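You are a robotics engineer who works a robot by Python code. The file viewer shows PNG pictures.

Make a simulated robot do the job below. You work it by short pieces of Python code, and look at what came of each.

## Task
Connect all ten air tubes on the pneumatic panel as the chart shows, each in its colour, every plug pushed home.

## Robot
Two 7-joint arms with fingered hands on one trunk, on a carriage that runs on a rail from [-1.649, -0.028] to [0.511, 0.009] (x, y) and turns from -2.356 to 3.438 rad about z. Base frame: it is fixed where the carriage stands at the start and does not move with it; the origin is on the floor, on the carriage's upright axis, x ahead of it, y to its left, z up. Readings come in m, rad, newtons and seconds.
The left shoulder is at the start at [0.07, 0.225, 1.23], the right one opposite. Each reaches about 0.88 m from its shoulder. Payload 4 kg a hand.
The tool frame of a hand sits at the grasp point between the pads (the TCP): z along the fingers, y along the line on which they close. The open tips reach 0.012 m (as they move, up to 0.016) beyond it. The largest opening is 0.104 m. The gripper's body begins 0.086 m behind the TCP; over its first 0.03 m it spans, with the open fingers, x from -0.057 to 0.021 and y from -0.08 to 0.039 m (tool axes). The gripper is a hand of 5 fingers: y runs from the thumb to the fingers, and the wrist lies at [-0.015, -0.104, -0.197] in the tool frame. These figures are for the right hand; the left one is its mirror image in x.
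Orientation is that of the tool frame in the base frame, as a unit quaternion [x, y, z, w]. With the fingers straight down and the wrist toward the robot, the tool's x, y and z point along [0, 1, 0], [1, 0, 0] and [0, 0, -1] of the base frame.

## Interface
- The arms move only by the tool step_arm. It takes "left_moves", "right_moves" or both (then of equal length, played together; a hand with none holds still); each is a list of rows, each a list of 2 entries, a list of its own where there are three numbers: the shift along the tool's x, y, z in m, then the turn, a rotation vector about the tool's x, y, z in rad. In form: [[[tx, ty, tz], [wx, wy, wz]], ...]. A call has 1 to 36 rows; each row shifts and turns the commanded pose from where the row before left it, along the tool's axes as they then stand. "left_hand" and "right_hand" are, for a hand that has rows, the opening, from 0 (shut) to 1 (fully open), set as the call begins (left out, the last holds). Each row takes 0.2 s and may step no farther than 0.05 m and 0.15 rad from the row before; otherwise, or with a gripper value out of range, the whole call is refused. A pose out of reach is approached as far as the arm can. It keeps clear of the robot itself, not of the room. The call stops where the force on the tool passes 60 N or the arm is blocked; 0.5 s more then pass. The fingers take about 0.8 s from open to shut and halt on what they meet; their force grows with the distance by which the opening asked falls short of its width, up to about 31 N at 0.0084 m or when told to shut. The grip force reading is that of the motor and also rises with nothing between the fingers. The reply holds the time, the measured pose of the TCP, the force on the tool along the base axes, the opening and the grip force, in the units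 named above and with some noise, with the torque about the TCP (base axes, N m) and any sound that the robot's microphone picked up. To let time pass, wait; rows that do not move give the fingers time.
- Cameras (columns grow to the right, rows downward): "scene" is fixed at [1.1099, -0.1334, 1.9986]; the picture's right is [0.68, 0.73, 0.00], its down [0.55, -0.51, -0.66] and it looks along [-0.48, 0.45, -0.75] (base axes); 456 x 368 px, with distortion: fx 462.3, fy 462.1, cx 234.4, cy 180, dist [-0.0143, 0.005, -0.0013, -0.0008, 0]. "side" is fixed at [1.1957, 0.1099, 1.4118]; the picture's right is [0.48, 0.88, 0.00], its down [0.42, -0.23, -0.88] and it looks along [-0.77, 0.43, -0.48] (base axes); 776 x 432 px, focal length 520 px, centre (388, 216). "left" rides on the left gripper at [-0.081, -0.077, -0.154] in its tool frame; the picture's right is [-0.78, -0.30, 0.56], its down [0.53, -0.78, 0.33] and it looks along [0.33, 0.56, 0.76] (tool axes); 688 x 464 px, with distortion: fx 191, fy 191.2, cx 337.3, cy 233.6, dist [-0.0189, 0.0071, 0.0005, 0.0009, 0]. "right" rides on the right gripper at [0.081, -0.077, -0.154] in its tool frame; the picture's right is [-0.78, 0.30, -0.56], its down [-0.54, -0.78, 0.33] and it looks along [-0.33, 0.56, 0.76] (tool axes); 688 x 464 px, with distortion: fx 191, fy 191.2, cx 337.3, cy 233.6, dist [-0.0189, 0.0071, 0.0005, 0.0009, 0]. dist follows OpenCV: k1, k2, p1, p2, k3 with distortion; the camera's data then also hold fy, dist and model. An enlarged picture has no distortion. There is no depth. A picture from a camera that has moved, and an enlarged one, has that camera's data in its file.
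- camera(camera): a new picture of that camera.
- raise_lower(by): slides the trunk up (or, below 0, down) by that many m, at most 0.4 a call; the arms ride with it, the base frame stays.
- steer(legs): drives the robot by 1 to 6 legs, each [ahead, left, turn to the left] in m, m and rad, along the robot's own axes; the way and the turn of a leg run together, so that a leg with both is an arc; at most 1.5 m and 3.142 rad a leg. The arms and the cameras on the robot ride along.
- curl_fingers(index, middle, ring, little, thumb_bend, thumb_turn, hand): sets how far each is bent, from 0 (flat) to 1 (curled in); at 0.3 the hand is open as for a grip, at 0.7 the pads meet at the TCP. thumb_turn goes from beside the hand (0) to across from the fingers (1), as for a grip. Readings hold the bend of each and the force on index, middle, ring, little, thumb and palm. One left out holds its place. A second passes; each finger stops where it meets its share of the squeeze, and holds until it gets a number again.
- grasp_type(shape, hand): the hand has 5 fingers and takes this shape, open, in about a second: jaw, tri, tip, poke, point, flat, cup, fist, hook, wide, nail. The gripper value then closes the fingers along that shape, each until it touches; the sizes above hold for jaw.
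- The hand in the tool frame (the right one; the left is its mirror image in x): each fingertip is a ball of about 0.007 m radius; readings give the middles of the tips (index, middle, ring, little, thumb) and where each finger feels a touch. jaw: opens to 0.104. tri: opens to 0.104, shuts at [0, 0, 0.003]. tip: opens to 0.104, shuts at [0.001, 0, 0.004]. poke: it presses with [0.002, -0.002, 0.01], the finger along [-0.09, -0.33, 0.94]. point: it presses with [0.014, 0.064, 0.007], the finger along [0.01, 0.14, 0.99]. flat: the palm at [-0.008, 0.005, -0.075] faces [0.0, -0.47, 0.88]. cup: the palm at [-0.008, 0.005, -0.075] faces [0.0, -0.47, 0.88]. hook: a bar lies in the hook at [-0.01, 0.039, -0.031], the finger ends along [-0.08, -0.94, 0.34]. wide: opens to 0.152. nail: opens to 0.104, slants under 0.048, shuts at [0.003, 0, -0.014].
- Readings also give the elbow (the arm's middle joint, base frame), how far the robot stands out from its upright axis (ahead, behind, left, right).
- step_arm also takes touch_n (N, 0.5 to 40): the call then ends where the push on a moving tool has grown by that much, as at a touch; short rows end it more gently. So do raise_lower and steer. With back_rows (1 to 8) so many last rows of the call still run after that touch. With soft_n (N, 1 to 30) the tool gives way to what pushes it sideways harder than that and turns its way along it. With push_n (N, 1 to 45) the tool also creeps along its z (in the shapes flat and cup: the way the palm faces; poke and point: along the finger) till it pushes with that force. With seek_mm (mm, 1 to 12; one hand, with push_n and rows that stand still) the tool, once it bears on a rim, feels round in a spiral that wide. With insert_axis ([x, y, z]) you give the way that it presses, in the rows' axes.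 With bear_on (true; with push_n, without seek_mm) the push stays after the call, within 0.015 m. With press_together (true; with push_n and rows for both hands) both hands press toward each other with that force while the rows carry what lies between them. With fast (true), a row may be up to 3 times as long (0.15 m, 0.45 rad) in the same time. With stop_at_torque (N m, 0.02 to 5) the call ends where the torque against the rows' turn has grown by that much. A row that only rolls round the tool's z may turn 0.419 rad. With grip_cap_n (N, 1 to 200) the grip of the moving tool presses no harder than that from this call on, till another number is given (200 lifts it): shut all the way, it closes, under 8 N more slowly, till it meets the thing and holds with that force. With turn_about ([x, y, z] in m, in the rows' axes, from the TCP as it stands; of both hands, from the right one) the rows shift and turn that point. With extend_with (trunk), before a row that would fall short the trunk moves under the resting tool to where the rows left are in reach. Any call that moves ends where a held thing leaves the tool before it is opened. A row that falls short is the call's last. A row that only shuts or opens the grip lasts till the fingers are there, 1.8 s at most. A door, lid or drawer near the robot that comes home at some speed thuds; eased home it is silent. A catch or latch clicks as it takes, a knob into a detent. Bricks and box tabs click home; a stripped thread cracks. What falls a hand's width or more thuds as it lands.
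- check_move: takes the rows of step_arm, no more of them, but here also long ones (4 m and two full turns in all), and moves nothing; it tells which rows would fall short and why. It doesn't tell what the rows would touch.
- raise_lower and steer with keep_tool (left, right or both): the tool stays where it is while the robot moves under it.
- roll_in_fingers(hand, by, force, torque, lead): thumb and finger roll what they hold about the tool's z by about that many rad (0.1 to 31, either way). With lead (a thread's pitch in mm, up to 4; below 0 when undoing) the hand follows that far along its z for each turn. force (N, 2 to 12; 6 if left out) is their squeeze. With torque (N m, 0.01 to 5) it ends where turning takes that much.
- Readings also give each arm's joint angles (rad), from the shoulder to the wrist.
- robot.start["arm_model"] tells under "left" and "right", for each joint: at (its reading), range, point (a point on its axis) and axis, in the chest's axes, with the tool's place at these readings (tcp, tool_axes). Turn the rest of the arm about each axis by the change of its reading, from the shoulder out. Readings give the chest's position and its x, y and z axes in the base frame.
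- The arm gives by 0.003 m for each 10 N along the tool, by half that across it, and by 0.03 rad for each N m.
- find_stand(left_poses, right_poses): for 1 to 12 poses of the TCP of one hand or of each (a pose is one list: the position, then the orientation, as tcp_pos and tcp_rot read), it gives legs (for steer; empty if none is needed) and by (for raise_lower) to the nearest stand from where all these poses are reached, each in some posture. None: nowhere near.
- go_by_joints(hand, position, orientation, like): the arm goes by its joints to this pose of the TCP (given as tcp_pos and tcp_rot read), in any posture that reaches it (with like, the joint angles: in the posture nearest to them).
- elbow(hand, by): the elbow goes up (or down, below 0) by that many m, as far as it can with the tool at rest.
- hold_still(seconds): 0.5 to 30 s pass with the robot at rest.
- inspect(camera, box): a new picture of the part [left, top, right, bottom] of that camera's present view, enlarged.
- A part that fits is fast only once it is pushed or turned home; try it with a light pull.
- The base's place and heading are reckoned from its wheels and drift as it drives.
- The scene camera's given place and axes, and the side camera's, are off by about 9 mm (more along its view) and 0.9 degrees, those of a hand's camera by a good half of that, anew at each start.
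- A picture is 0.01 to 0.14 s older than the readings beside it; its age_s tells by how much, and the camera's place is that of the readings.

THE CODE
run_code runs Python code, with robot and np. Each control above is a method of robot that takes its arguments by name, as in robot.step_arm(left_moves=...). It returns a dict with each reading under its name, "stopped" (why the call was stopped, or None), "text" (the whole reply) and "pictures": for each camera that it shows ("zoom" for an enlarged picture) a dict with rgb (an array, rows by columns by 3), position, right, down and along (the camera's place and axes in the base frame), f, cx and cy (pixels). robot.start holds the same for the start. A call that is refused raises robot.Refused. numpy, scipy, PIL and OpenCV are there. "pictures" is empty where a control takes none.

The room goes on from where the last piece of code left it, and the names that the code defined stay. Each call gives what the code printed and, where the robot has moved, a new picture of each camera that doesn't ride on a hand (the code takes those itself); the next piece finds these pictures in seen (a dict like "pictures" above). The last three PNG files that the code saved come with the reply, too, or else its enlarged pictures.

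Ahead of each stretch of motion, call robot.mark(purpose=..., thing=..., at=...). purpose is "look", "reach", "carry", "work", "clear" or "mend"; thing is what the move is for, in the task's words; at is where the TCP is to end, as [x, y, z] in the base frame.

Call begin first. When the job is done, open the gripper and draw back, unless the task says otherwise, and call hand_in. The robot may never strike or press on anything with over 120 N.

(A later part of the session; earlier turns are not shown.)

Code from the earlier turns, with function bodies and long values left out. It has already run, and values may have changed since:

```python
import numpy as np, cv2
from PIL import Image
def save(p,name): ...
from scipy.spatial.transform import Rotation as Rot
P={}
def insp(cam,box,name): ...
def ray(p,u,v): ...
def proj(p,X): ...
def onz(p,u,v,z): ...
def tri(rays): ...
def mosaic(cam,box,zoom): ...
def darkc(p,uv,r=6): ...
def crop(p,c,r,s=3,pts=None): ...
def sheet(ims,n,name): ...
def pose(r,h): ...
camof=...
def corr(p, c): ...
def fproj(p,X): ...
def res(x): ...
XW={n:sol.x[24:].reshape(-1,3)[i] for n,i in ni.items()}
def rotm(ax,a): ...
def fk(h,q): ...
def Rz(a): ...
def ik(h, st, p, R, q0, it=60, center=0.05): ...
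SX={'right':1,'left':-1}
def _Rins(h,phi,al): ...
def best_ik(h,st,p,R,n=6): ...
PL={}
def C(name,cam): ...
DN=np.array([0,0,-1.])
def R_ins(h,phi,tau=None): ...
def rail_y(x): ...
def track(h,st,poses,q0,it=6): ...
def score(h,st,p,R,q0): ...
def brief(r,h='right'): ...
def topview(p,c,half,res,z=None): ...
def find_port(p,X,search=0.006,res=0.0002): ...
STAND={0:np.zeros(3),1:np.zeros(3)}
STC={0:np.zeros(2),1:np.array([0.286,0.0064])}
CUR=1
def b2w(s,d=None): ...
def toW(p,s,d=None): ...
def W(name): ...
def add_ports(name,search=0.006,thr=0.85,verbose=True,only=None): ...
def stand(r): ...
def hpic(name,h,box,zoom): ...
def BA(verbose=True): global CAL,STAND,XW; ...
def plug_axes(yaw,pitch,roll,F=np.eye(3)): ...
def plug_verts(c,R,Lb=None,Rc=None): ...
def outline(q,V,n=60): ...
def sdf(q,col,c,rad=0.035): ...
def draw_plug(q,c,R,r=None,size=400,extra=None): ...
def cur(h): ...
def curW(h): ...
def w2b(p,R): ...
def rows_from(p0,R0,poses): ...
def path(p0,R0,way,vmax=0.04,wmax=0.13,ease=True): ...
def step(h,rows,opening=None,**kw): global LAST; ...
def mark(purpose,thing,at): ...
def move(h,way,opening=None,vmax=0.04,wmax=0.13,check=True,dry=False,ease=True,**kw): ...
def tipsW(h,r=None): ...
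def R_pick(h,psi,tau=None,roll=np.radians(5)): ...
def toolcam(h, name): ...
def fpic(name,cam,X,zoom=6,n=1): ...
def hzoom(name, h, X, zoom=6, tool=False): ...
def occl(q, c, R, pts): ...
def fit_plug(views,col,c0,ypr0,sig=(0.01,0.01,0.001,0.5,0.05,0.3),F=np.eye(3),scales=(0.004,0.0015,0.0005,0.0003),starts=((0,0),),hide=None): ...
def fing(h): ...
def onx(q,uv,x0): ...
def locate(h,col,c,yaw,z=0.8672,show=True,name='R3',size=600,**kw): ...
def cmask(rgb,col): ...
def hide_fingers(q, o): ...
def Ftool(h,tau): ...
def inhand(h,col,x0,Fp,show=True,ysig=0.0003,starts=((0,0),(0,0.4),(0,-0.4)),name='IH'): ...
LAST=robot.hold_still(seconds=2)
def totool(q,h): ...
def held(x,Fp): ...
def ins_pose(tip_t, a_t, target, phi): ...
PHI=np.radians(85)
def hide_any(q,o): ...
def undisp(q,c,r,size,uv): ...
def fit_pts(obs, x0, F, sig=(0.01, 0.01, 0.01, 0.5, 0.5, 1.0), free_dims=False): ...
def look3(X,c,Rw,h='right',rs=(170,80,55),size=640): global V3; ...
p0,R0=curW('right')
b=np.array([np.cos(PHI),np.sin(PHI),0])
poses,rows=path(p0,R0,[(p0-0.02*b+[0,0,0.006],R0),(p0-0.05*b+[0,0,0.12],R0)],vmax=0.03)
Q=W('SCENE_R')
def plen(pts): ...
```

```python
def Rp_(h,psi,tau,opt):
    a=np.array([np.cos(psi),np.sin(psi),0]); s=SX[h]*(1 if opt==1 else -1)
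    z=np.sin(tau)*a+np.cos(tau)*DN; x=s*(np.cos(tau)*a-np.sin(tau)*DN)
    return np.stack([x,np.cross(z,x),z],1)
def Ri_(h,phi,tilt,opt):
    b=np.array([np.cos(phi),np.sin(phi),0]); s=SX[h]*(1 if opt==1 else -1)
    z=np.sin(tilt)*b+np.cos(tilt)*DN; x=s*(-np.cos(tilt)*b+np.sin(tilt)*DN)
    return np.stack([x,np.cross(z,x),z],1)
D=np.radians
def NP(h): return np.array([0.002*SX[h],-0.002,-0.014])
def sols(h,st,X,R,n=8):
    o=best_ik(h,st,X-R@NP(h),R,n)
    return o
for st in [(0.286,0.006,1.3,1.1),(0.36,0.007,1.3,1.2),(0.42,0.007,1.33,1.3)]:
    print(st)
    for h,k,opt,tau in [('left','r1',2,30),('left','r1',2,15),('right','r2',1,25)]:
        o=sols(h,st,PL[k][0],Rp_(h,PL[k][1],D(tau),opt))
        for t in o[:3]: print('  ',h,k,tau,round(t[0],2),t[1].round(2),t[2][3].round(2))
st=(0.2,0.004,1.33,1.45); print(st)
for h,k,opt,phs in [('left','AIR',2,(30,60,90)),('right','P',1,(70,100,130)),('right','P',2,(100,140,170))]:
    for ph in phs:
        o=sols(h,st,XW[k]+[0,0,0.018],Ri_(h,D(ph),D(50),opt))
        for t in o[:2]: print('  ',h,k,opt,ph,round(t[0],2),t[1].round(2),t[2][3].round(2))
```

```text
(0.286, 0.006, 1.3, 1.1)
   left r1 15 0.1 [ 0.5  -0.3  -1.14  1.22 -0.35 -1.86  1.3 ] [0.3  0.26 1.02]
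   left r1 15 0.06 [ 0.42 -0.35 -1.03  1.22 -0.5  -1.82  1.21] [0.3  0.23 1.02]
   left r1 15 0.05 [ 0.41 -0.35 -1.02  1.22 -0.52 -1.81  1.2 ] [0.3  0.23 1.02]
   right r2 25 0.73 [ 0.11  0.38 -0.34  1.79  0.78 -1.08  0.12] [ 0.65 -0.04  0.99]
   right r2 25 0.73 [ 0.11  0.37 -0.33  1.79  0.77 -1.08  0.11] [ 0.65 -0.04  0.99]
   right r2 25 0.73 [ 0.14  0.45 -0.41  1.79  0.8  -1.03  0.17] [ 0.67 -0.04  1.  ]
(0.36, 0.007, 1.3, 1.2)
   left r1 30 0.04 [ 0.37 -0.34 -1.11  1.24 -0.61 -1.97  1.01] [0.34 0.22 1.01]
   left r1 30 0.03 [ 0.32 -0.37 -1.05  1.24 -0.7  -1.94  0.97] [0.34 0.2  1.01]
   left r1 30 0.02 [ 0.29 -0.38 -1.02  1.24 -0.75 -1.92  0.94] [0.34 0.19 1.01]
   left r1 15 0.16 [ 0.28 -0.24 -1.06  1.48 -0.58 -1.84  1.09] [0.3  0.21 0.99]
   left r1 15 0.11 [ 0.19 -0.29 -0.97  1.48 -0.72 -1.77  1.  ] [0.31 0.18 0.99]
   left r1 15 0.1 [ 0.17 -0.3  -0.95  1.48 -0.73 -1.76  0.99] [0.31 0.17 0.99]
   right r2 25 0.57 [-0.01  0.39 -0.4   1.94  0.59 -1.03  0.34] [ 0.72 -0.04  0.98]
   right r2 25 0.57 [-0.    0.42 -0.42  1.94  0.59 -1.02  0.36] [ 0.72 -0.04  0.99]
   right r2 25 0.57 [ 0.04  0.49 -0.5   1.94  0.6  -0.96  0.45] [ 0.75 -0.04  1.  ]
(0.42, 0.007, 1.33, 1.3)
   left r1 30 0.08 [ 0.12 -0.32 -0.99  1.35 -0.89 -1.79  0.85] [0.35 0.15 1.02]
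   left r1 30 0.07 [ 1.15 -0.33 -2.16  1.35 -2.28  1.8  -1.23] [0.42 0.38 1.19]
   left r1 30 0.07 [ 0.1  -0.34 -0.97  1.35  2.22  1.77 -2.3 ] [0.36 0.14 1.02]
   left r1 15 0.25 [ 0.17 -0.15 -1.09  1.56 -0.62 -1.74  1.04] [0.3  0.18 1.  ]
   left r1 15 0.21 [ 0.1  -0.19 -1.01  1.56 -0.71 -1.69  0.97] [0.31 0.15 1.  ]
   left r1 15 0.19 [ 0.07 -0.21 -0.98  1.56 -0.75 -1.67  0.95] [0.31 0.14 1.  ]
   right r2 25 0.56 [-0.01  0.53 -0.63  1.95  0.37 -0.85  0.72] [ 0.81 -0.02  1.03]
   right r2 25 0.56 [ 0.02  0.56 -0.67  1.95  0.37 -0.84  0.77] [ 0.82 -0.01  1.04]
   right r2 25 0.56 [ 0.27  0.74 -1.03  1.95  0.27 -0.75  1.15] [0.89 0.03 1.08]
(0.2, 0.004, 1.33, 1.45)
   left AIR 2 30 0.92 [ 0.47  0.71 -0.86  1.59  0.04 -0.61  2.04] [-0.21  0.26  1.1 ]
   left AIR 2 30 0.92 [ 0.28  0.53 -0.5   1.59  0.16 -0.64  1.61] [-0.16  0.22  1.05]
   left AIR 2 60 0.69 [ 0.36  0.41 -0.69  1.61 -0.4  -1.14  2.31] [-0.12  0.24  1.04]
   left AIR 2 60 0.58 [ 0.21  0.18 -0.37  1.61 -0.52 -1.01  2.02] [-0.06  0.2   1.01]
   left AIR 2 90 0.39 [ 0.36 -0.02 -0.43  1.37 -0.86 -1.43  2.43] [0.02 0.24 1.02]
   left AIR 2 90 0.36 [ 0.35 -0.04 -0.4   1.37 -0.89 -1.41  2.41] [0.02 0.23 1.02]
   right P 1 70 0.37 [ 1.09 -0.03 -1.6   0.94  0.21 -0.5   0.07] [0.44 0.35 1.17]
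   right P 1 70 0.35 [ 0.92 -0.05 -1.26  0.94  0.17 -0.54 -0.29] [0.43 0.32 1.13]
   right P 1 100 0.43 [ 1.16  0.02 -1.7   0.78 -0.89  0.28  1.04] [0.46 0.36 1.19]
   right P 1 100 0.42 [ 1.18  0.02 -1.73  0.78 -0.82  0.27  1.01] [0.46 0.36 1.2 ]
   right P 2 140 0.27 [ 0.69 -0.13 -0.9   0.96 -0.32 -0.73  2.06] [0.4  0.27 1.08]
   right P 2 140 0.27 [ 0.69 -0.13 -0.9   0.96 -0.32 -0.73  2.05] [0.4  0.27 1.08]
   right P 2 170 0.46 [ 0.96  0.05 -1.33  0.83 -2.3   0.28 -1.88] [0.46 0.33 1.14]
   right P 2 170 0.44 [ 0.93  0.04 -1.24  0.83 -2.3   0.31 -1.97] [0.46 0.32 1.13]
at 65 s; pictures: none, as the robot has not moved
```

```python
for st in [(0.286,0.006,1.36,0.7),(0.35,0.007,1.36,0.7),(0.42,0.007,1.36,0.9),(0.286,0.006,1.3,0.5),(0.5,0.009,1.36,1.2)]:
    print(st)
    for h,k,opt,tau in [('left','r1',2,30),('left','r2',2,30),('right','r2',1,25)]:
        o=sols(h,st,PL[k][0],Rp_(h,PL[k][1],D(tau),opt))
        for t in o[:2]: print('  ',h,k,tau,round(t[0],2),t[1].round(2),t[2][3].round(2))
for st in [(0.2,0.004,1.33,1.45),(0.1,0.002,1.25,1.3)]:
    print(st)
    for h,k,opt,tau in [('left',k,1,25) for k in ('bC1','yC1','bD1','yD1','bE1')]:
        o=sols(h,st,PL[k][0],Rp_(h,PL[k][1],D(tau),opt))
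        for t in o[:1]: print('  ',h,k,tau,round(t[0],2),t[1].round(2),t[2][3].round(2))
    for h,k,opt,phs in [('left',k,1,(110,135)) for k in ('1A','3A','LIFT_OUT','LIFT_IN','PUSHER_OUT')]:
      for ph in phs:
        o=sols(h,st,XW[k]+[0,0,0.018],Ri_(h,D(ph),D(55),opt))
        for t in o[:1]: print('  ',h,k,opt,ph,round(t[0],2),t[1].round(2),t[2][3].round(2))
```

```text
(0.286, 0.006, 1.36, 0.7)
   left r1 30 0.14 [ 0.29 -0.27 -0.58  1.18 -0.82 -1.86  1.1 ] [0.34 0.22 1.05]
   left r1 30 0.12 [ 0.31 -0.24 -0.63  1.18 -0.76 -1.89  1.12] [0.34 0.23 1.05]
   left r2 30 0.18 [ 0.35 -0.22 -0.55  1.15 -0.76 -1.83  1.08] [0.35 0.24 1.06]
   left r2 30 0.16 [ 0.36 -0.2  -0.58  1.15 -0.73 -1.84  1.09] [0.35 0.25 1.06]
   right r2 25 0.68 [ 0.78  0.28 -1.4   1.27  1.18 -0.57  0.19] [ 0.71 -0.03  1.13]
   right r2 25 0.56 [ 0.5   0.16 -0.92  1.27  0.95 -0.84 -0.04] [ 0.64 -0.04  1.07]
(0.35, 0.007, 1.36, 0.7)
   left r1 30 0.27 [ 1.21  0.06 -2.18  1.46 -2.06  1.74 -0.9 ] [0.5  0.43 1.23]
   left r1 30 0.15 [ 0.06 -0.25 -0.48  1.46  2.15  1.81 -2.19] [0.35 0.18 1.03]
   left r2 30 0.19 [ 0.14 -0.17 -0.48  1.43  2.26  1.82 -2.19] [0.35 0.21 1.03]
   left r2 30 0.15 [ 0.11 -0.25 -0.39  1.43  2.15  1.75 -2.24] [0.36 0.19 1.04]
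   right r2 25 0.61 [ 1.06  0.2  -1.93  1.37  0.85 -0.31  0.98] [0.8  0.03 1.19]
   right r2 25 0.6 [ 0.57  0.2  -1.2   1.37  0.85 -0.71  0.3 ] [ 0.72 -0.04  1.08]
(0.42, 0.007, 1.36, 0.9)
   left r1 30 0.28 [ 1.22 -0.03 -2.27  1.56 -2.1   1.73 -0.87] [0.5  0.43 1.23]
   left r1 30 0.24 [ 1.19 -0.   -2.22  1.56 -2.15  1.77 -0.9 ] [0.49 0.43 1.22]
   left r2 30 0.23 [ 0.06 -0.14 -0.62  1.52 -0.89 -1.78  0.89] [0.36 0.19 1.03]
   left r2 30 0.22 [ 0.06 -0.14 -0.63  1.52 -0.88 -1.79  0.9 ] [0.36 0.2  1.03]
   right r2 25 0.74 [ 0.49  0.34 -1.24  1.6   0.52 -0.71  0.74] [ 0.81 -0.01  1.07]
   right r2 25 0.74 [ 0.48  0.34 -1.23  1.6   0.52 -0.71  0.73] [ 0.81 -0.01  1.07]
(0.286, 0.006, 1.3, 0.5)
   left r1 30 0.27 [ 1.39  0.19 -2.18  1.55 -1.86  1.73 -0.85] [0.5  0.44 1.23]
   left r1 30 0.1 [ 1.23  0.28 -1.95  1.55  1.08 -1.91  2.21] [0.48 0.45 1.18]
   left r2 30 0.07 [ 0.23 -0.19 -0.29  1.53 -0.95 -1.94  0.84] [0.36 0.22 0.98]
   left r2 30 0.07 [ 0.23 -0.19 -0.3   1.53 -0.95 -1.94  0.84] [0.35 0.22 0.98]
   right r2 25 0.46 [ 0.78  0.06 -1.26  1.23  1.13 -0.82  0.09] [ 0.67 -0.04  1.06]
   right r2 25 0.46 [ 0.77  0.06 -1.24  1.23  1.12 -0.83  0.09] [ 0.67 -0.04  1.06]
(0.5, 0.009, 1.36, 1.2)
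   left r1 30 0.29 [-0.07 -0.11 -0.85  1.63 -0.94 -1.72  0.82] [0.36 0.13 1.02]
   left r1 30 0.27 [-0.09 -0.13 -0.82  1.63 -0.97 -1.69  0.8 ] [0.36 0.12 1.03]
   left r2 30 0.29 [ 0.03 -0.09 -0.83  1.57 -0.85 -1.71  0.81] [0.37 0.16 1.02]
   left r2 30 0.28 [ 0.   -0.12 -0.79  1.57  2.24  1.68 -2.36] [0.37 0.15 1.02]
   right r2 25 0.71 [ 0.11  0.35 -0.91  1.8   0.16 -0.84  0.86] [0.85 0.   1.04]
   right r2 25 0.71 [ 0.12  0.36 -0.93  1.8   0.16 -0.84  0.88] [0.85 0.   1.04]
(0.2, 0.004, 1.33, 1.45)
   left bC1 25 0.37 [-0.75  0.39  0.23  2.14  0.5  -0.68  0.58] [-0.17 -0.08  1.09]
   left yC1 25 0.82 [-0.26  1.12 -0.3   1.7   1.67 -0.49 -0.28] [-0.32  0.12  1.18]
   left bD1 25 0.87 [ 0.67  1.27 -1.45  1.64  1.   -0.11  0.88] [-0.32  0.21  1.24]
   left yD1 25 1.0 [ 0.41  0.77 -0.4   1.06  1.6  -1.   -0.61] [-0.23  0.24  1.11]
   left bE1 25 0.31 [ 0.88  0.5  -0.52  0.34  1.55 -0.83 -0.64] [-0.14  0.36  1.15]
   left 1A 1 110 0.8 [ 0.81  0.4  -1.2   1.34 -0.05 -0.65 -0.05] [-0.1   0.35  1.11]
   left 1A 1 135 0.57 [ 0.76  0.17 -1.08  1.21 -0.32 -1.05  0.17] [-0.03  0.34  1.09]
   left 3A 1 110 0.58 [ 0.91  0.18 -1.33  1.14 -0.09 -0.7   0.08] [-0.02  0.37  1.13]
   left 3A 1 135 0.37 [ 0.98 -0.04 -1.42  0.91 -0.15 -1.08  0.42] [0.05 0.38 1.14]
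   left LIFT_OUT 1 110 0.24 [-0.08  0.89 -0.94  2.27 -0.63 -0.87  0.12] [-0.27  0.13  1.1 ]
   left LIFT_OUT 1 135 0.3 [ 0.11  0.69 -1.16  2.22 -0.73 -1.44  0.29] [-0.21  0.16  1.06]
   left LIFT_IN 1 110 0.38 [ 0.23  0.54 -1.26  2.13 -0.62 -1.16  0.05] [-0.16  0.19  1.04]
   left LIFT_IN 1 135 0.53 [ 0.04  0.22 -1.07  1.99 -0.89 -1.43  0.05] [-0.07  0.13  0.99]
   left PUSHER_OUT 1 110 0.54 [ 0.58  0.14 -1.31  1.6  -0.41 -1.12  0.07] [-0.02  0.29  1.05]
   left PUSHER_OUT 1 135 0.35 [ 0.85 -0.06 -1.62  1.37 -0.22 -1.59  0.56] [0.05 0.35 1.11]
(0.1, 0.002, 1.25, 1.3)
   left bC1 25 0.02 [-0.87  0.57  0.04  2.49 -0.04 -0.9   1.31] [-0.33 -0.02  1.05]
   left yC1 25 0.41 [ 0.24  1.55 -1.05  2.1   0.42 -0.18  1.41] [-0.42  0.23  1.23]
   left bD1 25 0.48 [ 0.91  1.45 -1.64  2.03  0.28 -0.38  1.78] [-0.41  0.26  1.21]
   left yD1 25 0.96 [ 0.33  1.13 -0.61  1.55  1.67 -0.7  -0.12] [-0.37  0.27  1.11]
   left bE1 25 1.11 [ 0.7   0.9  -0.8   1.14  1.43 -0.68  0.18] [-0.31  0.35  1.09]
   left 1A 1 110 0.74 [ 0.8   0.34 -0.98  1.47 -0.01 -0.93 -0.21] [-0.13  0.39  1.03]
   left 1A 1 135 0.61 [ 1.01  0.21 -1.27  1.28 -0.09 -1.33  0.28] [-0.07  0.42  1.07]
   left 3A 1 110 0.53 [ 0.93  0.12 -1.1   1.21 -0.05 -0.92 -0.1 ] [-0.05  0.4   1.05]
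   left 3A 1 135 0.34 [ 1.18 -0.06 -1.5   0.91  0.08 -1.25  0.43] [0.02 0.42 1.12]
   left LIFT_OUT 1 110 0.05 [-0.12  0.56 -0.82  2.46 -0.55 -1.22 -0.26] [-0.27  0.15  0.96]
   left LIFT_OUT 1 135 0.19 [-0.16  0.2  -0.82  2.32 -0.94 -1.47 -0.23] [-0.16  0.11  0.92]
   left LIFT_IN 1 110 0.33 [ 0.17  0.23 -1.08  2.19 -0.63 -1.41 -0.25] [-0.14  0.21  0.92]
   left LIFT_IN 1 135 0.35 [ 0.12 -0.04 -1.04  1.98 -0.97 -1.65 -0.12] [-0.05  0.17  0.91]
   left PUSHER_OUT 1 110 0.45 [ 0.93  0.05 -1.48  1.57 -0.14 -1.4   0.26] [-0.02  0.39  1.05]
   left PUSHER_OUT 1 135 0.23 [ 1.1  -0.17 -1.65  1.28  0.06 -1.72  0.62] [0.06 0.39 1.1 ]
at 65 s; pictures: none, as the robot has not moved
```

```python
def drive(x,hd,**kw):
    global LAST,CUR
    bx,by,h0=LAST['robot x, y, heading']; dx,dy=x-bx,rail_y(x)-rail_y(bx); legs=[]
    if abs(dx)>1e-3: legs.append([dx*np.cos(h0)+dy*np.sin(h0),-dx*np.sin(h0)+dy*np.cos(h0),0])
    if abs(hd-h0)>1e-3: legs.append([0,0,hd-h0])
    Rw,t=b2w(CUR)
    LAST=robot.steer(legs=[[float(v) for v in l] for l in legs],**kw); brief(LAST); brief(LAST,'left')
    n=max(STAND)+1; c=np.array(LAST['robot x, y, heading'][:2]); STC[n]=c
    STAND[n]=np.r_[(Rw@np.r_[c,0]+t)[:2]-c,STAND[CUR][2]]; CUR=n
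mark('reach','red tube (stand for both hands)',PL['r1'][0])
drive(0.5,1.2)
LAST=robot.grasp_type(shape='nail',hand='left')
p=robot.camera(camera='left')['pictures']['left']; save(p,'a.png')
```

```text
t 68.2 stopped None | pos [0.9814, 0.4392, 1.0421] F [-0.8, 0.5, -0.5] T [-0.02, 0.03, 0.0] open 0.0275 grip 0.1
   q [0.077, 0.953, -0.482, 1.946, 0.091, -0.251, -0.513] elbow [1.0031, -0.0817, 1.1565] chest [0.5016, 0.0086, 1.3606] base [0.5043, 0.0011, 1.181]
t 68.2 stopped None | pos [0.0231, 0.4113, 1.2416] F [-0.3, -0.3, 0.5] T [-0.01, 0.03, 0.01] open 0.1037 grip 0.1
   q [-0.892, 0.792, 1.728, 1.986, 1.623, -1.745, -0.361] elbow [0.0187, 0.0901, 1.2206] chest [0.5016, 0.0086, 1.3606] base [0.5043, 0.0011, 1.181]
at 69 s; pictures: scene, side, a.png
```

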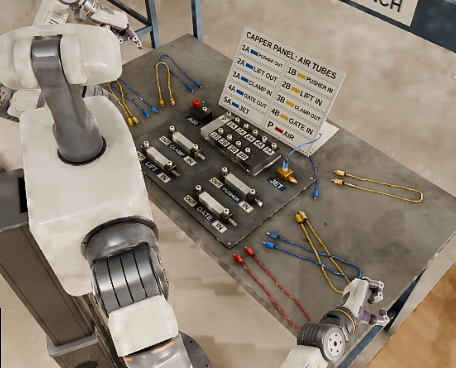

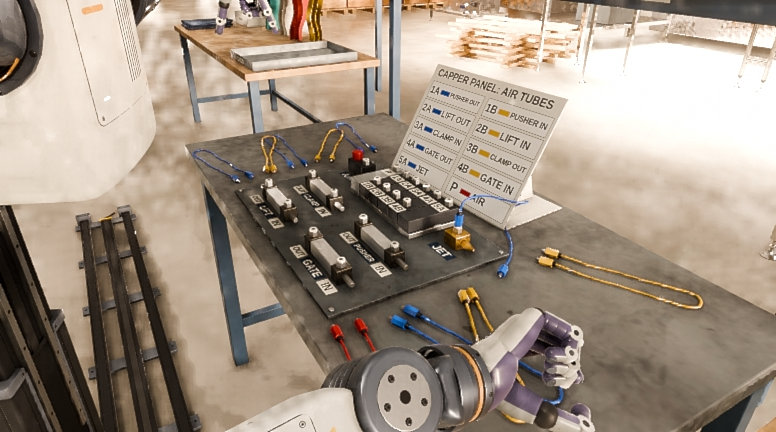

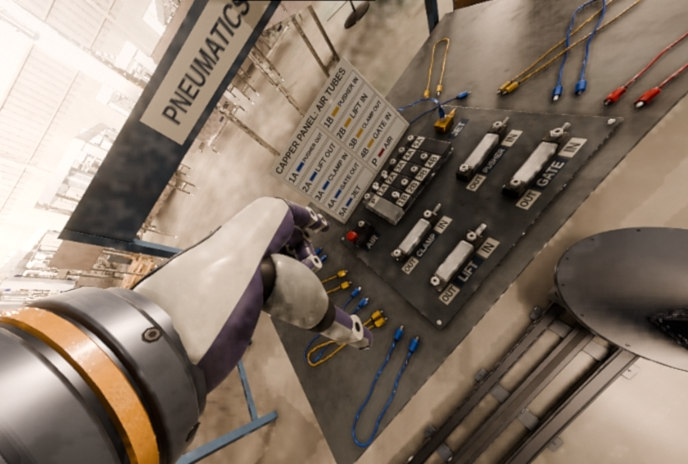

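```python
hpic('L1','left',[345,105,580,300],6); add_ports('L1',0.012)
P['HR3']=mosaic('side',[470,300,610,432],6); camof['HR3']='side'
q=W('HR3'); im=q['rgb'].copy()
for uv in fproj(q,tipsW('right')): cv2.drawMarker(im,tuple(int(v) for v in uv),(0,255,0),cv2.MARKER_CROSS,15,1)
Image.fromarray(im).save('a.png')
sol=BA()
for k in ['P','5A','JET','GATE_IN','LIFT_OUT']: print(k,XW[k])
```

```text
L1 LIFT_OUT 0.98 [-0.6  2.5]; LIFT_IN 0.98 [-0.4  2.7]; CLAMP_OUT 0.98 [-0.8  2.8]; CLAMP_IN 0.98 [-0.6  2.9]; GATE_OUT 0.98 [-0.4  3. ]; GATE_IN 0.98 [-0.5  3.1]; PUSHER_OUT 0.98 [-0.6  3.1]; PUSHER_IN 0.98 [-0.7  3.2]; AIR 0.98 [-1.1  3.1]; JET(x) 0.43 [-4.   1.5]; P 0.98 [-1.1  3.3]; 1A 0.98 [-1.   3.3]; 2A 0.98 [-1.2  3.1]; 3A 0.98 [-1.2  3.2]; 4A 0.98 [-1.1  3.2]; 5A 0.98 [-1.1  3.3]; 1B 0.98 [-0.9  3.2]; 2B 0.98 [-0.8  3.2]; 3B 0.98 [-1.   3.1]; 4B 0.98 [-0.8  3.1]
side [10.6238  1.0673 -3.9362 -3.2103 -2.4092  1.9842] +- [0.9 2.  1.3 2.  1.1 2.1]
scene [-0.4597 -5.7593 -4.0405 -0.2528 -6.6402  4.4109] +- [1.5 1.7 1.8 2.6 2.3 2.8]
left [-4.7714  2.4339  4.2362 -1.7482 -2.3287  2.4838] +- [1.7 1.6 2.  1.2 1.6 1.3]
right [ 2.7653 -9.3784  2.6017  0.4082 -0.2101 -1.551 ] +- [1.6 1.8 2.1 1.4 1.5 1.2]
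stand {1: array([-0.,  2.,  2.]), 2: array([-0.1, -0.4,  0.3])} rms 0.284838434880437
   L0 [-0.  -0.1  0.2 -0.2 -0.3 -0.1]
   L0b [-0.2 -0.1  0.2 -0.1  0.1 -0.1]
   L1 [-0.   0.3 -0.1  0.2  0.1  0.2]
   R0 [ 0.1  0.  -0.2  0.1  0.1 -0. ]
   R1 [-0.6 -0.5  0.1 -0.3  0.1 -0.1]
   R2 [ 0.7  0.2  0.3  0.2 -0.2  0.1]
P [0.1577 0.7055 0.9229]
5A [0.3779 0.7095 0.9229]
JET [0.4687 0.6681 0.9129]
GATE_IN [0.4713 0.4129 0.914 ]
LIFT_OUT [0.075  0.4057 0.914 ]
at 74 s; pictures: a.png
```

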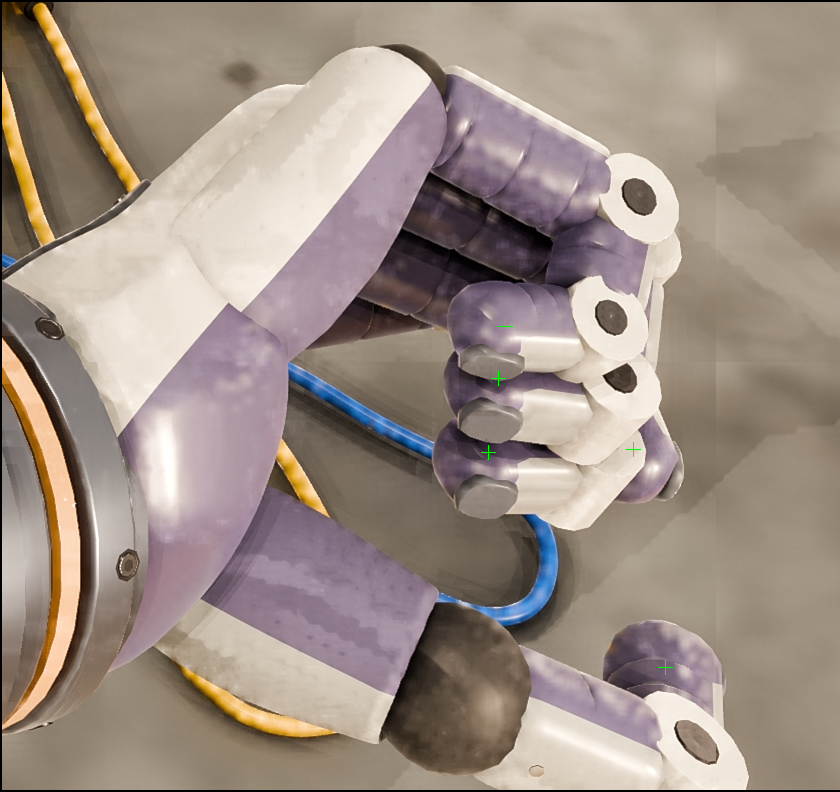

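```python
def goj(h,p,R,like):
    global LAST
    pb,Rb=w2b(p,R); q,e,m,pts=ik(h,stand(LAST),pb,Rb,like); print('ik',q.round(2),round(e,4),round(m,2),'elbow',pts[3].round(3))
    LAST=robot.go_by_joints(hand=h,position=[float(v) for v in pb],orientation=[float(v) for v in Rot.from_matrix(Rb).as_quat()],like=[float(v) for v in q]); brief(LAST,h); return LAST
def fixloc(col,c,yaw,z=0.8672,show=True,cams_=('side','scene')):
    qs=[fpic('S'+cm,cm,c) for cm in cams_]
    x,e=fit_plug(qs,col,np.r_[c[:2],z],[yaw,0,0],sig=(0.01,0.01,0.00005,0.5,0.005,0.02),starts=((0,0),(0.2,0),(-0.2,0))); print('plug',x,'yaw',np.degrees(x[3]).round(1),'err',round(e,5))
    if show: sheet([draw_plug(q,x[:3],plug_axes(*x[3:6]),size=450) for q in qs],len(qs),'chk.png')
    return x
def NP(h): return np.array([0.0015*SX[h],-0.0005,-0.0147])
def grasp_pose(h,pl,tau,opt,back=0.0055,side=0.0,dz=0.0):
    a=np.array([np.cos(pl[3]),np.sin(pl[3]),0]); R=Rp_(h,pl[3],tau,opt)
    return pl[:3]-a*back+R[:,1]*side+[0,0,dz]-R@NP(h),R
plug=fixloc('r',PL['r1'][0],PL['r1'][1]); r2=fixloc('r',PL['r2'][0],PL['r2'][1],show=False)
TL=D(30); p_,R_=grasp_pose('left',plug,TL,2,dz=0.08)
mark('reach','red tube, plug for P',plug[:3])
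r=goj('left',p_,R_,[-0.07,-0.11,-0.85,1.63,-0.94,-1.72,0.82])
```

```text
plug [ 0.5975  0.347   0.8672  3.0444  0.0005 -0.0063] yaw 174.4 err 0.0001
plug [ 0.6013  0.3869  0.8672  3.0507  0.0001 -0.0079] yaw 174.8 err 0.0001
ik [-0.1  -0.2  -0.82  1.83 -1.06 -1.83  0.6 ] 0.0 0.18 elbow [0.387 0.108 1.03 ]
t 80.4 stopped stopped (left hand): the force on the tool passed its limit at 72 N (the readings are from after the stop); the commanded pose is now the measured one | pos [0.2026, 0.3784, 0.9362] F [-6.4, -3.7, 9.0] T [0.2, 0.37, 0.32] open 0.0909 grip 0.1
   q [-0.361, 0.302, 0.483, 2.199, 0.23, -1.969, 0.202] elbow [0.1782, 0.1083, 1.0517] chest [0.5052, 0.0072, 1.3597] base [0.5043, 0.0011, 1.181]
    ['left_touch: [[-0.0001, 0.0581, 0.008], -, -, -, -]', 'stops so far: 1, the hardest at 72 N', 'stopped (left hand): the force on the tool passed its limit at 72 N (the readings are from after the stop); the commanded pose is now the measured one']
at 80 s; hardest force stop 72 N; pictures: scene, side, chk.png
```

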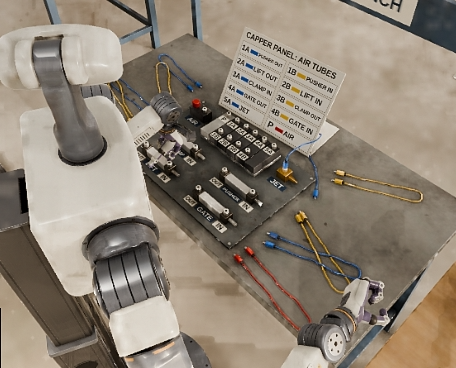

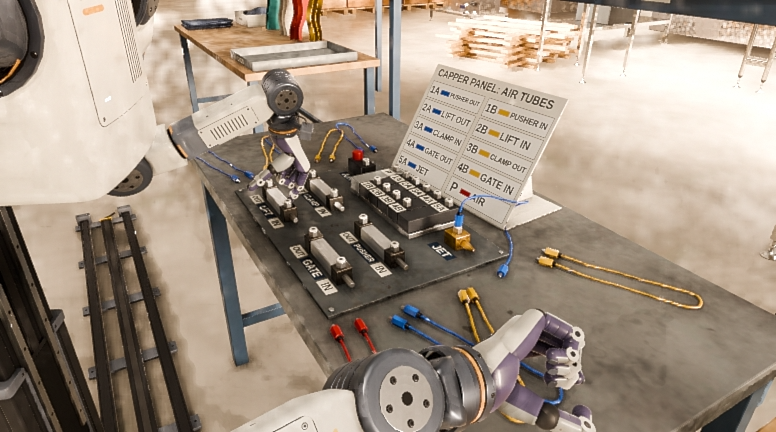

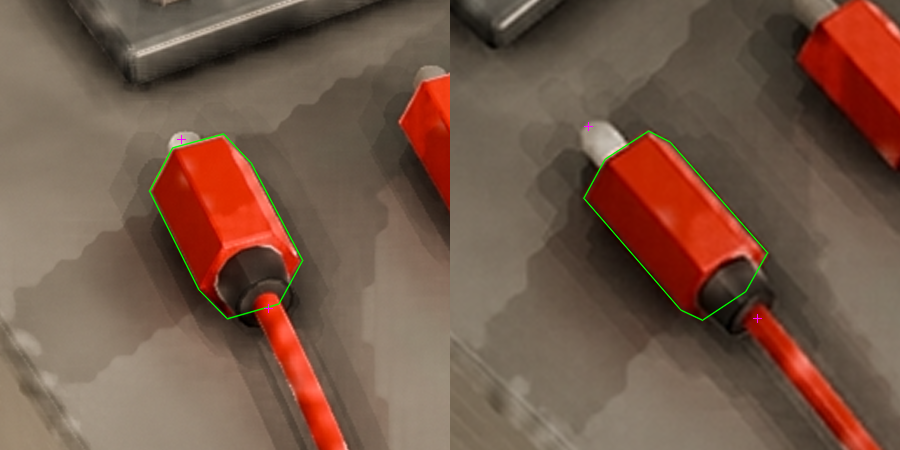

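```python
p0,R0=curW('left'); print(R0.round(2), p0+R0@[-0.0001,0.0581,0.008])
mark('mend','left hand off the LIFT cylinder',p0+[0,0,0.1])
pT,RT=p_,R_
Rm=R0@Rot.from_rotvec(0.4*Rot.from_matrix(R0.T@RT).as_rotvec()).as_matrix()
way=[(p0+[0.0,0,0.04],R0),(p0+[0.12,0,0.09],Rm),(pT+[-0.06,0,0.04],RT),(pT,RT)]
print(move('left',way,dry=True))
ps,_=path(p0,R0,way); o=track('left',stand(LAST),ps,LAST['left_joint angles'])
for t in o[::2]: print(t[0].round(2),round(t[1],4),t[3][3].round(2))
```

```text
[[-0.97 -0.21 -0.11]
 [-0.11  0.8  -0.59]
 [ 0.21 -0.56 -0.8 ]] [0.1895 0.4199 0.8974]
14 rows; check: left hand would fall short: row 5, 6, 7, 8 (row 5: joint 4, 6 at its end (1 is at the shoulder); short by 0.021 m and 0.052 rad; another posture of the arm reaches the last pose; with extend_with the robot looks for a place from which the rows are in reach)
left fingertips at the last pose, as now bent (base frame): [[0.595, 0.396, 0.94], [0.607, 0.338, 0.988], [0.597, 0.337, 1.002], [0.589, 0.337, 1.014], [0.585, 0.287, 0.94]]
False
[-0.37  0.36  0.48  2.23  0.29 -2.01  0.25] 0.0028 [0.17 0.11 1.06]
[-0.45  0.63  0.37  2.4   0.49 -2.01  0.58] 0.008 [0.09 0.14 1.11]
[-0.05  1.01 -0.34  2.51  0.58 -2.01  1.2 ] 0.0127 [0.06 0.27 1.17]
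[ 0.74  0.92 -1.31  2.51  0.61 -2.01  1.64] 0.0472 [0.14 0.4  1.2 ]
[ 1.31  0.49 -2.    2.36  0.88 -2.01  2.16] 0.0061 [0.3  0.48 1.27]
[ 1.36  0.12 -2.13  2.12  0.97 -2.01  2.26] 0.0002 [0.42 0.47 1.28]
[ 1.3  -0.01 -2.13  1.88  0.95 -1.95  2.19] 0.0 [0.46 0.45 1.26]
at 80 s; pictures: scene, side
```

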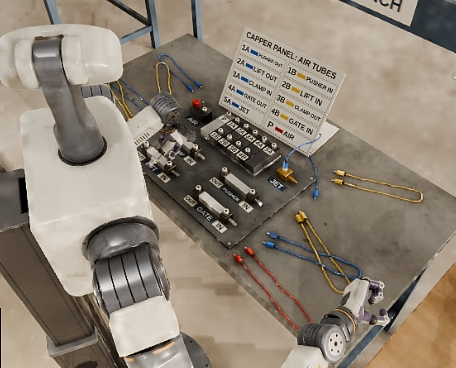

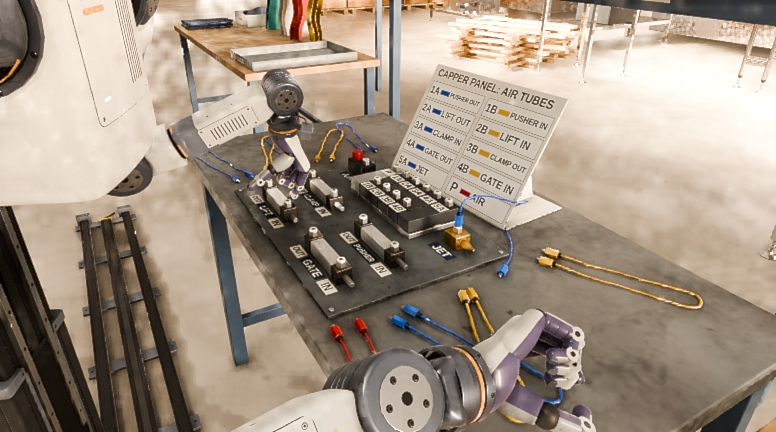

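```python
def slerp(Ra,Rb,s): return Ra@Rot.from_rotvec(s*Rot.from_matrix(Ra.T@Rb).as_rotvec()).as_matrix()
for ym,zm in ((0.47,0.99),(0.52,1.0)):
    way=[(p0+[0.0,0.015,0.04],R0),(np.array([0.33,ym,zm]),slerp(R0,RT,0.4)),(np.array([0.52,ym-0.06,zm]),slerp(R0,RT,0.9)),(pT,RT)]
    print(move('left',way,dry=True))
    ps,_=path(p0,R0,way); o=track('left',stand(LAST),ps,LAST['left_joint angles'])
    for t in o[::3]+o[-1:]: print(t[0].round(2),round(t[1],4),t[3][3].round(2))
```

```text
15 rows; check: every row is in reach
left fingertips at the last pose, as now bent (base frame): [[0.595, 0.396, 0.94], [0.607, 0.338, 0.988], [0.597, 0.337, 1.002], [0.589, 0.337, 1.014], [0.585, 0.287, 0.94]]
True
[-0.35  0.37  0.48  2.22  0.29 -2.01  0.26] 0.0039 [0.17 0.12 1.06]
[-0.2   0.66  0.15  2.24  0.41 -2.01  0.59] 0.0 [0.11 0.2  1.1 ]
[ 0.21  0.71 -0.52  2.22  0.25 -2.01  0.92] 0.0205 [0.15 0.3  1.1 ]
[ 0.56  0.5  -1.13  2.18  0.11 -2.01  1.2 ] 0.0943 [0.25 0.37 1.1 ]
[ 0.63  0.21 -1.41  1.97 -0.   -2.01  1.34] 0.1277 [0.35 0.36 1.09]
[ 0.23  0.04 -1.14  1.84 -0.62 -2.01  0.91] 0.0572 [0.36 0.24 1.03]
17 rows; check: every row is in reach
left fingertips at the last pose, as now bent (base frame): [[0.595, 0.395, 0.94], [0.607, 0.338, 0.988], [0.597, 0.337, 1.003], [0.59, 0.337, 1.015], [0.585, 0.287, 0.94]]
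True
[-0.36  0.37  0.48  2.22  0.29 -2.01  0.25] 0.0033 [0.17 0.12 1.06]
[-0.19  0.7   0.2   2.18  0.48 -2.    0.58] 0.0 [0.11 0.21 1.1 ]
[ 0.24  0.74 -0.35  2.08  0.36 -2.    0.77] 0.0 [0.15 0.31 1.11]
[ 0.54  0.6  -0.9   2.09  0.2  -2.01  1.04] 0.0396 [0.22 0.37 1.12]
[ 0.97  0.4  -1.54  2.01  0.44 -2.01  1.53] 0.0676 [0.32 0.44 1.18]
[ 1.22  0.04 -2.04  1.86  0.85 -2.01  2.08] 0.0013 [0.44 0.45 1.23]
[ 1.21  0.01 -2.07  1.84  0.86 -2.01  2.11] 0.0004 [0.46 0.44 1.23]
at 80 s; pictures: scene, side
```

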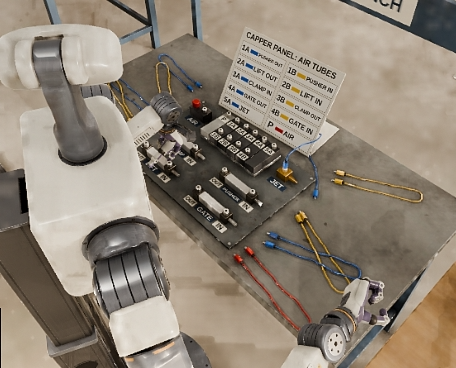

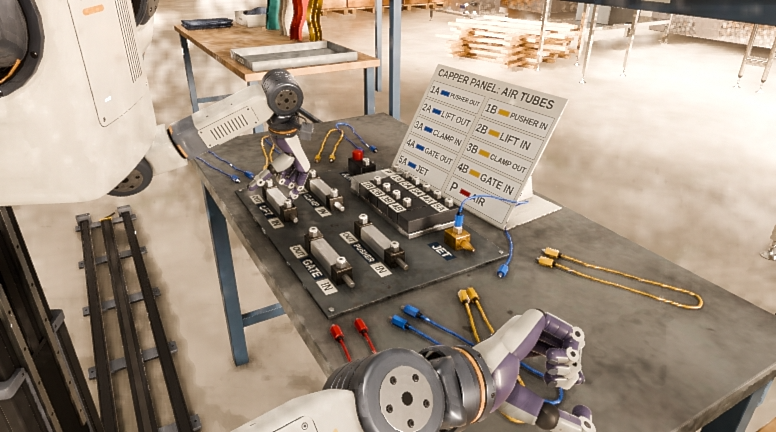

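```python
ym,zm=0.48,1.0
way=[(p0+[0.0,0.012,0.045],R0),(np.array([0.33,ym,zm]),slerp(R0,RT,0.3)),(np.array([0.53,ym-0.07,zm]),slerp(R0,RT,0.8)),(pT,RT)]
mark('reach','red tube, plug for P',plug[:3])
r=move('left',way,opening=0.24,vmax=0.035); fing('left')
q1=fpic('SD','side',XW['LIFT_IN'],zoom=5); save(q1,'a.png')
save(robot.camera(camera='left')['pictures']['left'],'b.png')
x=locate('left','r',plug[:3],plug[3],hide=hide_fingers)
```

```text
t 84.5 stopped None | pos [0.594, 0.3446, 0.9412] F [-0.2, -0.3, 0.5] T [0.0, 0.02, 0.0] open 0.0255 grip 0.0
   q [1.274, -0.019, -2.108, 1.868, 0.922, -1.948, 2.166] elbow [0.4623, 0.449, 1.2542] chest [0.5032, 0.0089, 1.3614] base [0.504, 0.0011, 1.181]
    ["left joints allow a turn about the tool's z of: [4.887, -0.873]", 'stops so far: 1, the hardest at 72 N']
   tips [-0.0028, 0.0192, -0.0142] [-0.0033, -0.0216, -0.0147] ff [0.0, 0.1, 0.0, 0.0, 0.0, 0.0] tipsW [[0.6051, 0.3624, 0.9521], [0.6013, 0.3218, 0.9528]]
plug [0.599  0.3465 0.8672 3.0509 0.0006 0.0141] yaw 174.8 err 0.00011
at 84 s; pictures: scene, side, a.png, b.png, chk.png
```

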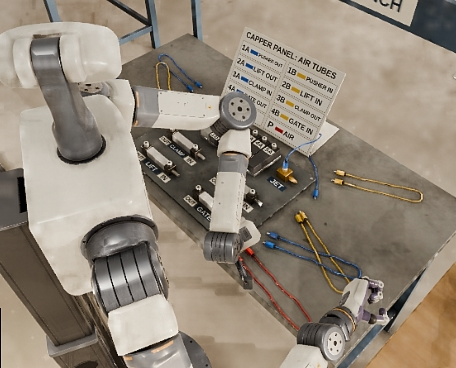

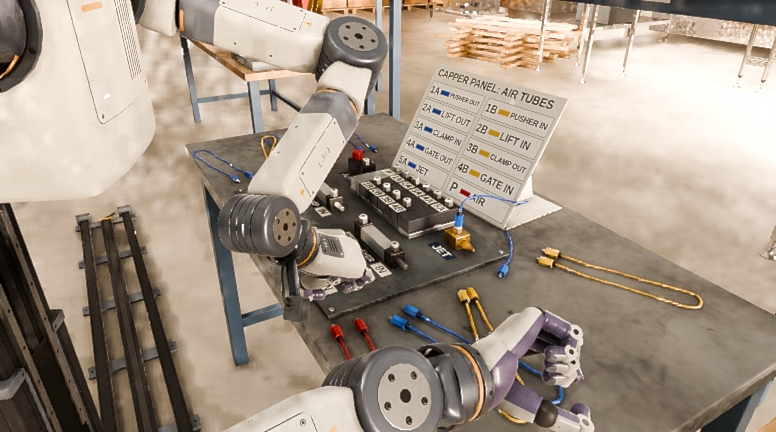

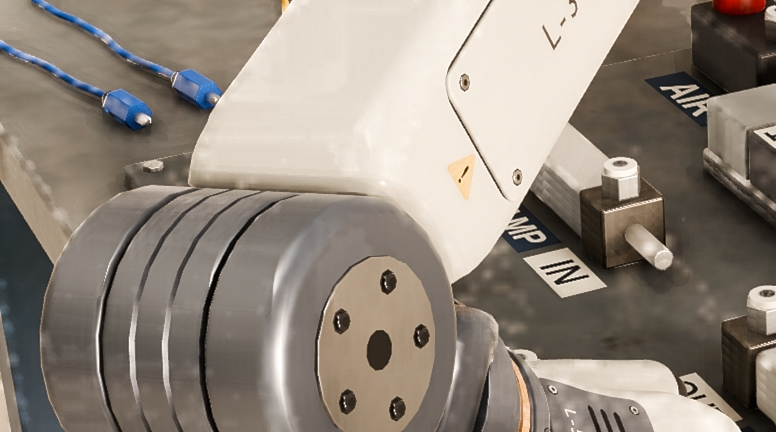

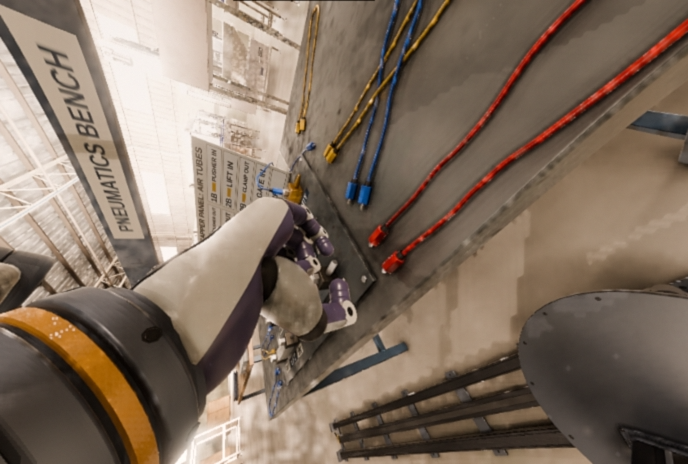

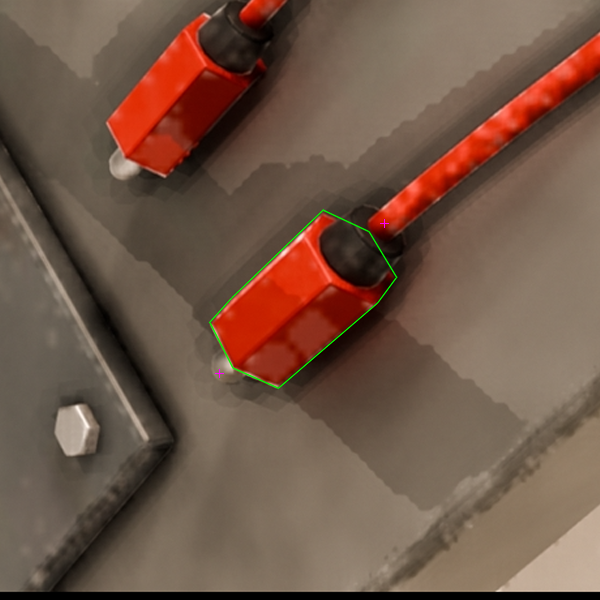

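```python
plug[:2]=(plug[:2]+x[:2])/2
def descend(h,pl,tau,opt,back=0.0055,side=-0.002,opening=None):
    p1,R1=grasp_pose(h,pl,tau,opt,back,side,dz=0.017); p2,_=grasp_pose(h,pl,tau,opt,back,side,dz=-0.005)
    if np.linalg.norm(curW(h)[0]-p1)>0.012: move(h,[(p1,R1)],vmax=0.03,opening=opening)
    p0,R0=curW(h)
    poses=[(np.r_[p2[:2],z],R1) for z in np.linspace(p0[2],p2[2],7)[1:]]
    step(h,rows_from(p0,R0,poses),touch_n=4); fing(h)
descend('left',plug,TL,2)
x=locate('left','r',plug[:3],plug[3],hide=hide_fingers)
```

```text
t 85.9 stopped None | pos [0.5931, 0.3454, 0.8721] F [-0.6, 0.0, -0.3] T [0.03, -0.02, 0.01] open 0.0255 grip 0.1
   q [1.082, -0.021, -2.128, 1.672, 0.744, -1.927, 2.079] elbow [0.4534, 0.4231, 1.1942] chest [0.5021, 0.0082, 1.3602] base [0.5041, 0.0011, 1.181]
    ["left joints allow a turn about the tool's z of: [4.189, -1.047]", 'stops so far: 1, the hardest at 72 N']
t 87.2 stopped stopped in row 4 (left hand): the force on the tool changed by as much as was asked; the commanded pose now lies on the row's line, as far along as the tool got | pos [0.5963, 0.3455, 0.8663] F [0.1, -0.3, 1.1] T [0.01, 0.0, 0.02] open 0.0244 grip 0.1
   q [1.07, -0.028, -2.131, 1.644, 0.73, -1.913, 2.072] elbow [0.4573, 0.4203, 1.1876] chest [0.5023, 0.0079, 1.3602] base [0.5041, 0.0011, 1.181]
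    ['left_touch: [[-0.0012, 0.0371, -0.0176], -, -, -, -]', "left joints allow a turn about the tool's z of: [4.014, -1.047]", 'stops so far: 1, the hardest at 72 N', "stopped in row 4 (left hand): the force on the tool changed by as much as was asked; the commanded pose now lies on the row's line, as far along as the tool got"]
   tips [-0.0019, 0.0198, -0.0128] [-0.0033, -0.0216, -0.0147] ff [0.9, 0.0, 0.0, 0.1, 0.0, 0.1] tipsW [[0.6061, 0.364, 0.8764], [0.6041, 0.3226, 0.8774]]
plug [ 0.5965  0.348   0.8672  3.0468  0.0006 -0.0145] yaw 174.6 err 8e-05
at 87 s; pictures: scene, side, chk.png
```

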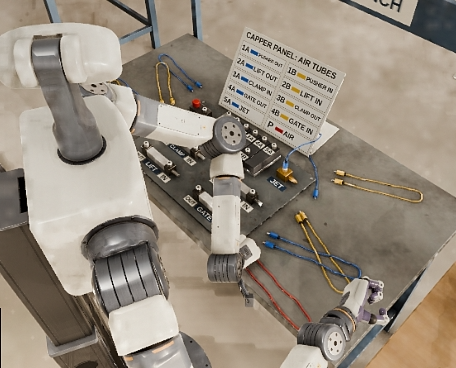

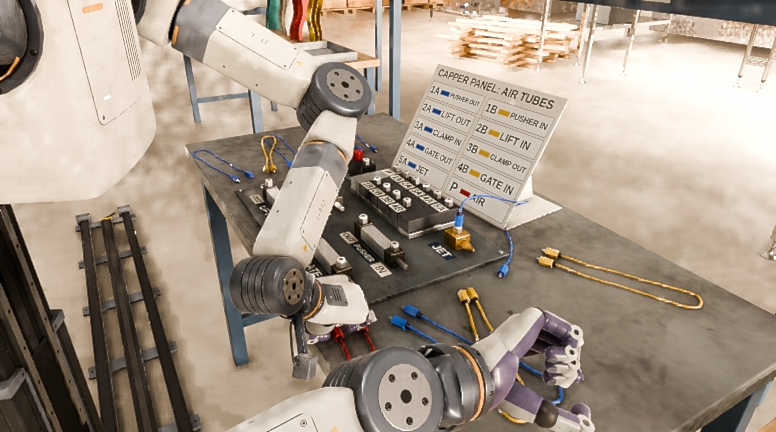

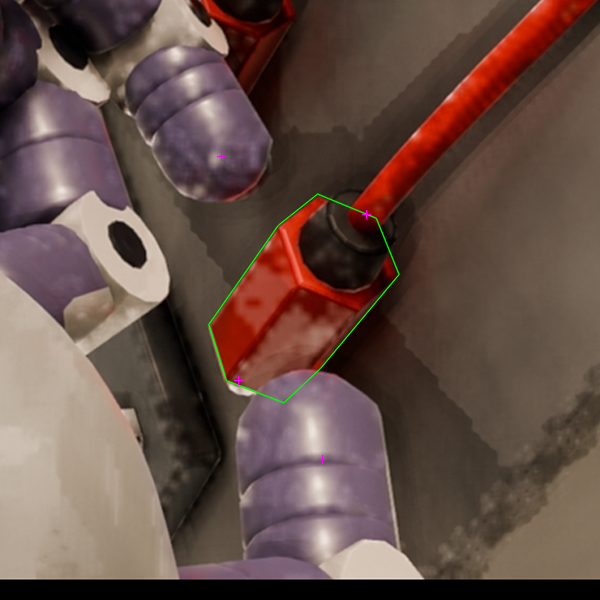

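```python
plug=x.copy()
p0,R0=curW('left'); pg,Rg=grasp_pose('left',plug,TL,2,0.0055,0.002)
poses=[(np.r_[p0[:2]+(pg[:2]-p0[:2])*s,p0[2]-z],Rg) for s,z in ((0.3,0.0003),(0.7,0.001),(1,0.002),(1,0.005),(1,0.008),(1,0.011),(1,0.013))]
r=step('left',rows_from(p0,R0,poses),opening=0.35,touch_n=5); fing('left')
x=locate('left','r',plug[:3],plug[3],hide=hide_fingers)
```

```text
t 88.7 stopped stopped in row 5 (left hand): the force on the tool changed by as much as was asked; the commanded pose now lies on the row's line, as far along as the tool got | pos [0.5931, 0.3497, 0.8656] F [0.3, -0.1, 1.2] T [0.07, -0.02, 0.03] open 0.0359 grip 0.0
   q [1.072, -0.014, -2.129, 1.646, 0.724, -1.911, 2.07] elbow [0.4542, 0.42, 1.1882] chest [0.5021, 0.0077, 1.3602] base [0.5041, 0.0011, 1.181]
    ['left_touch: [[-0.0041, 0.0356, -0.0105], -, -, -, -]', "left joints allow a turn about the tool's z of: [4.189, -1.047]", 'stops so far: 1, the hardest at 72 N', "stopped in row 5 (left hand): the force on the tool changed by as much as was asked; the commanded pose now lies on the row's line, as far along as the tool got"]
   tips [-0.002, 0.0253, -0.0139] [-0.0024, -0.0258, -0.0151] ff [1.7, 0.1, 0.1, 0.0, 0.0, 0.0] tipsW [[0.6038, 0.3736, 0.8767], [0.6001, 0.3227, 0.8774]]
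plug [ 0.5965  0.347   0.8672  3.04    0.0011 -0.0221] yaw 174.2 err 8e-05
at 89 s; pictures: scene, side, chk.png
```

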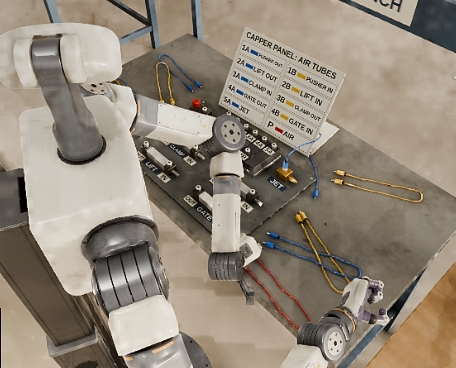

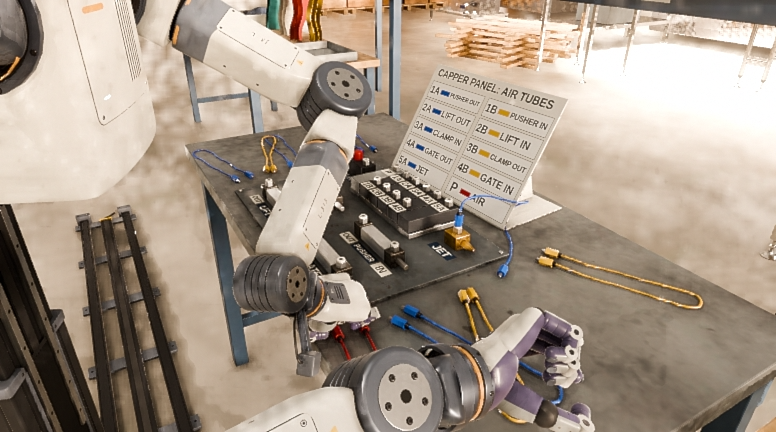

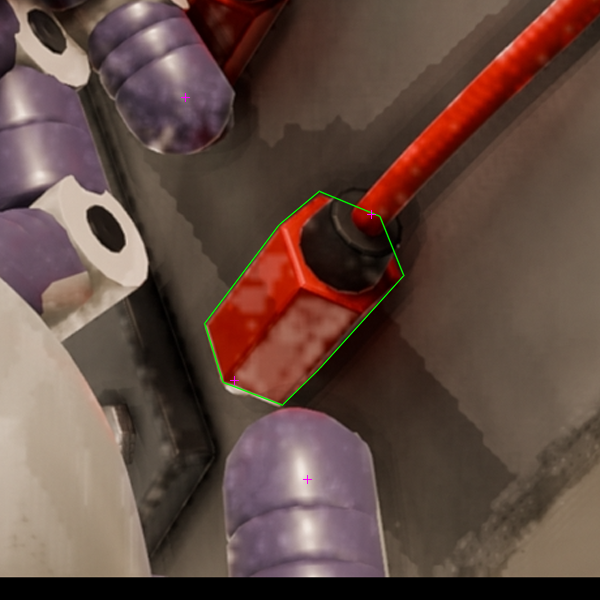

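```python
q1=fpic('SD','side',r2[:3]); 
sheet([draw_plug(q1,r2[:3],plug_axes(*r2[3:6]),size=800,r=200,extra=tipsW('left')[[0,4]])],1,'chk.png')
```

```text
at 89 s; pictures: chk.png
```

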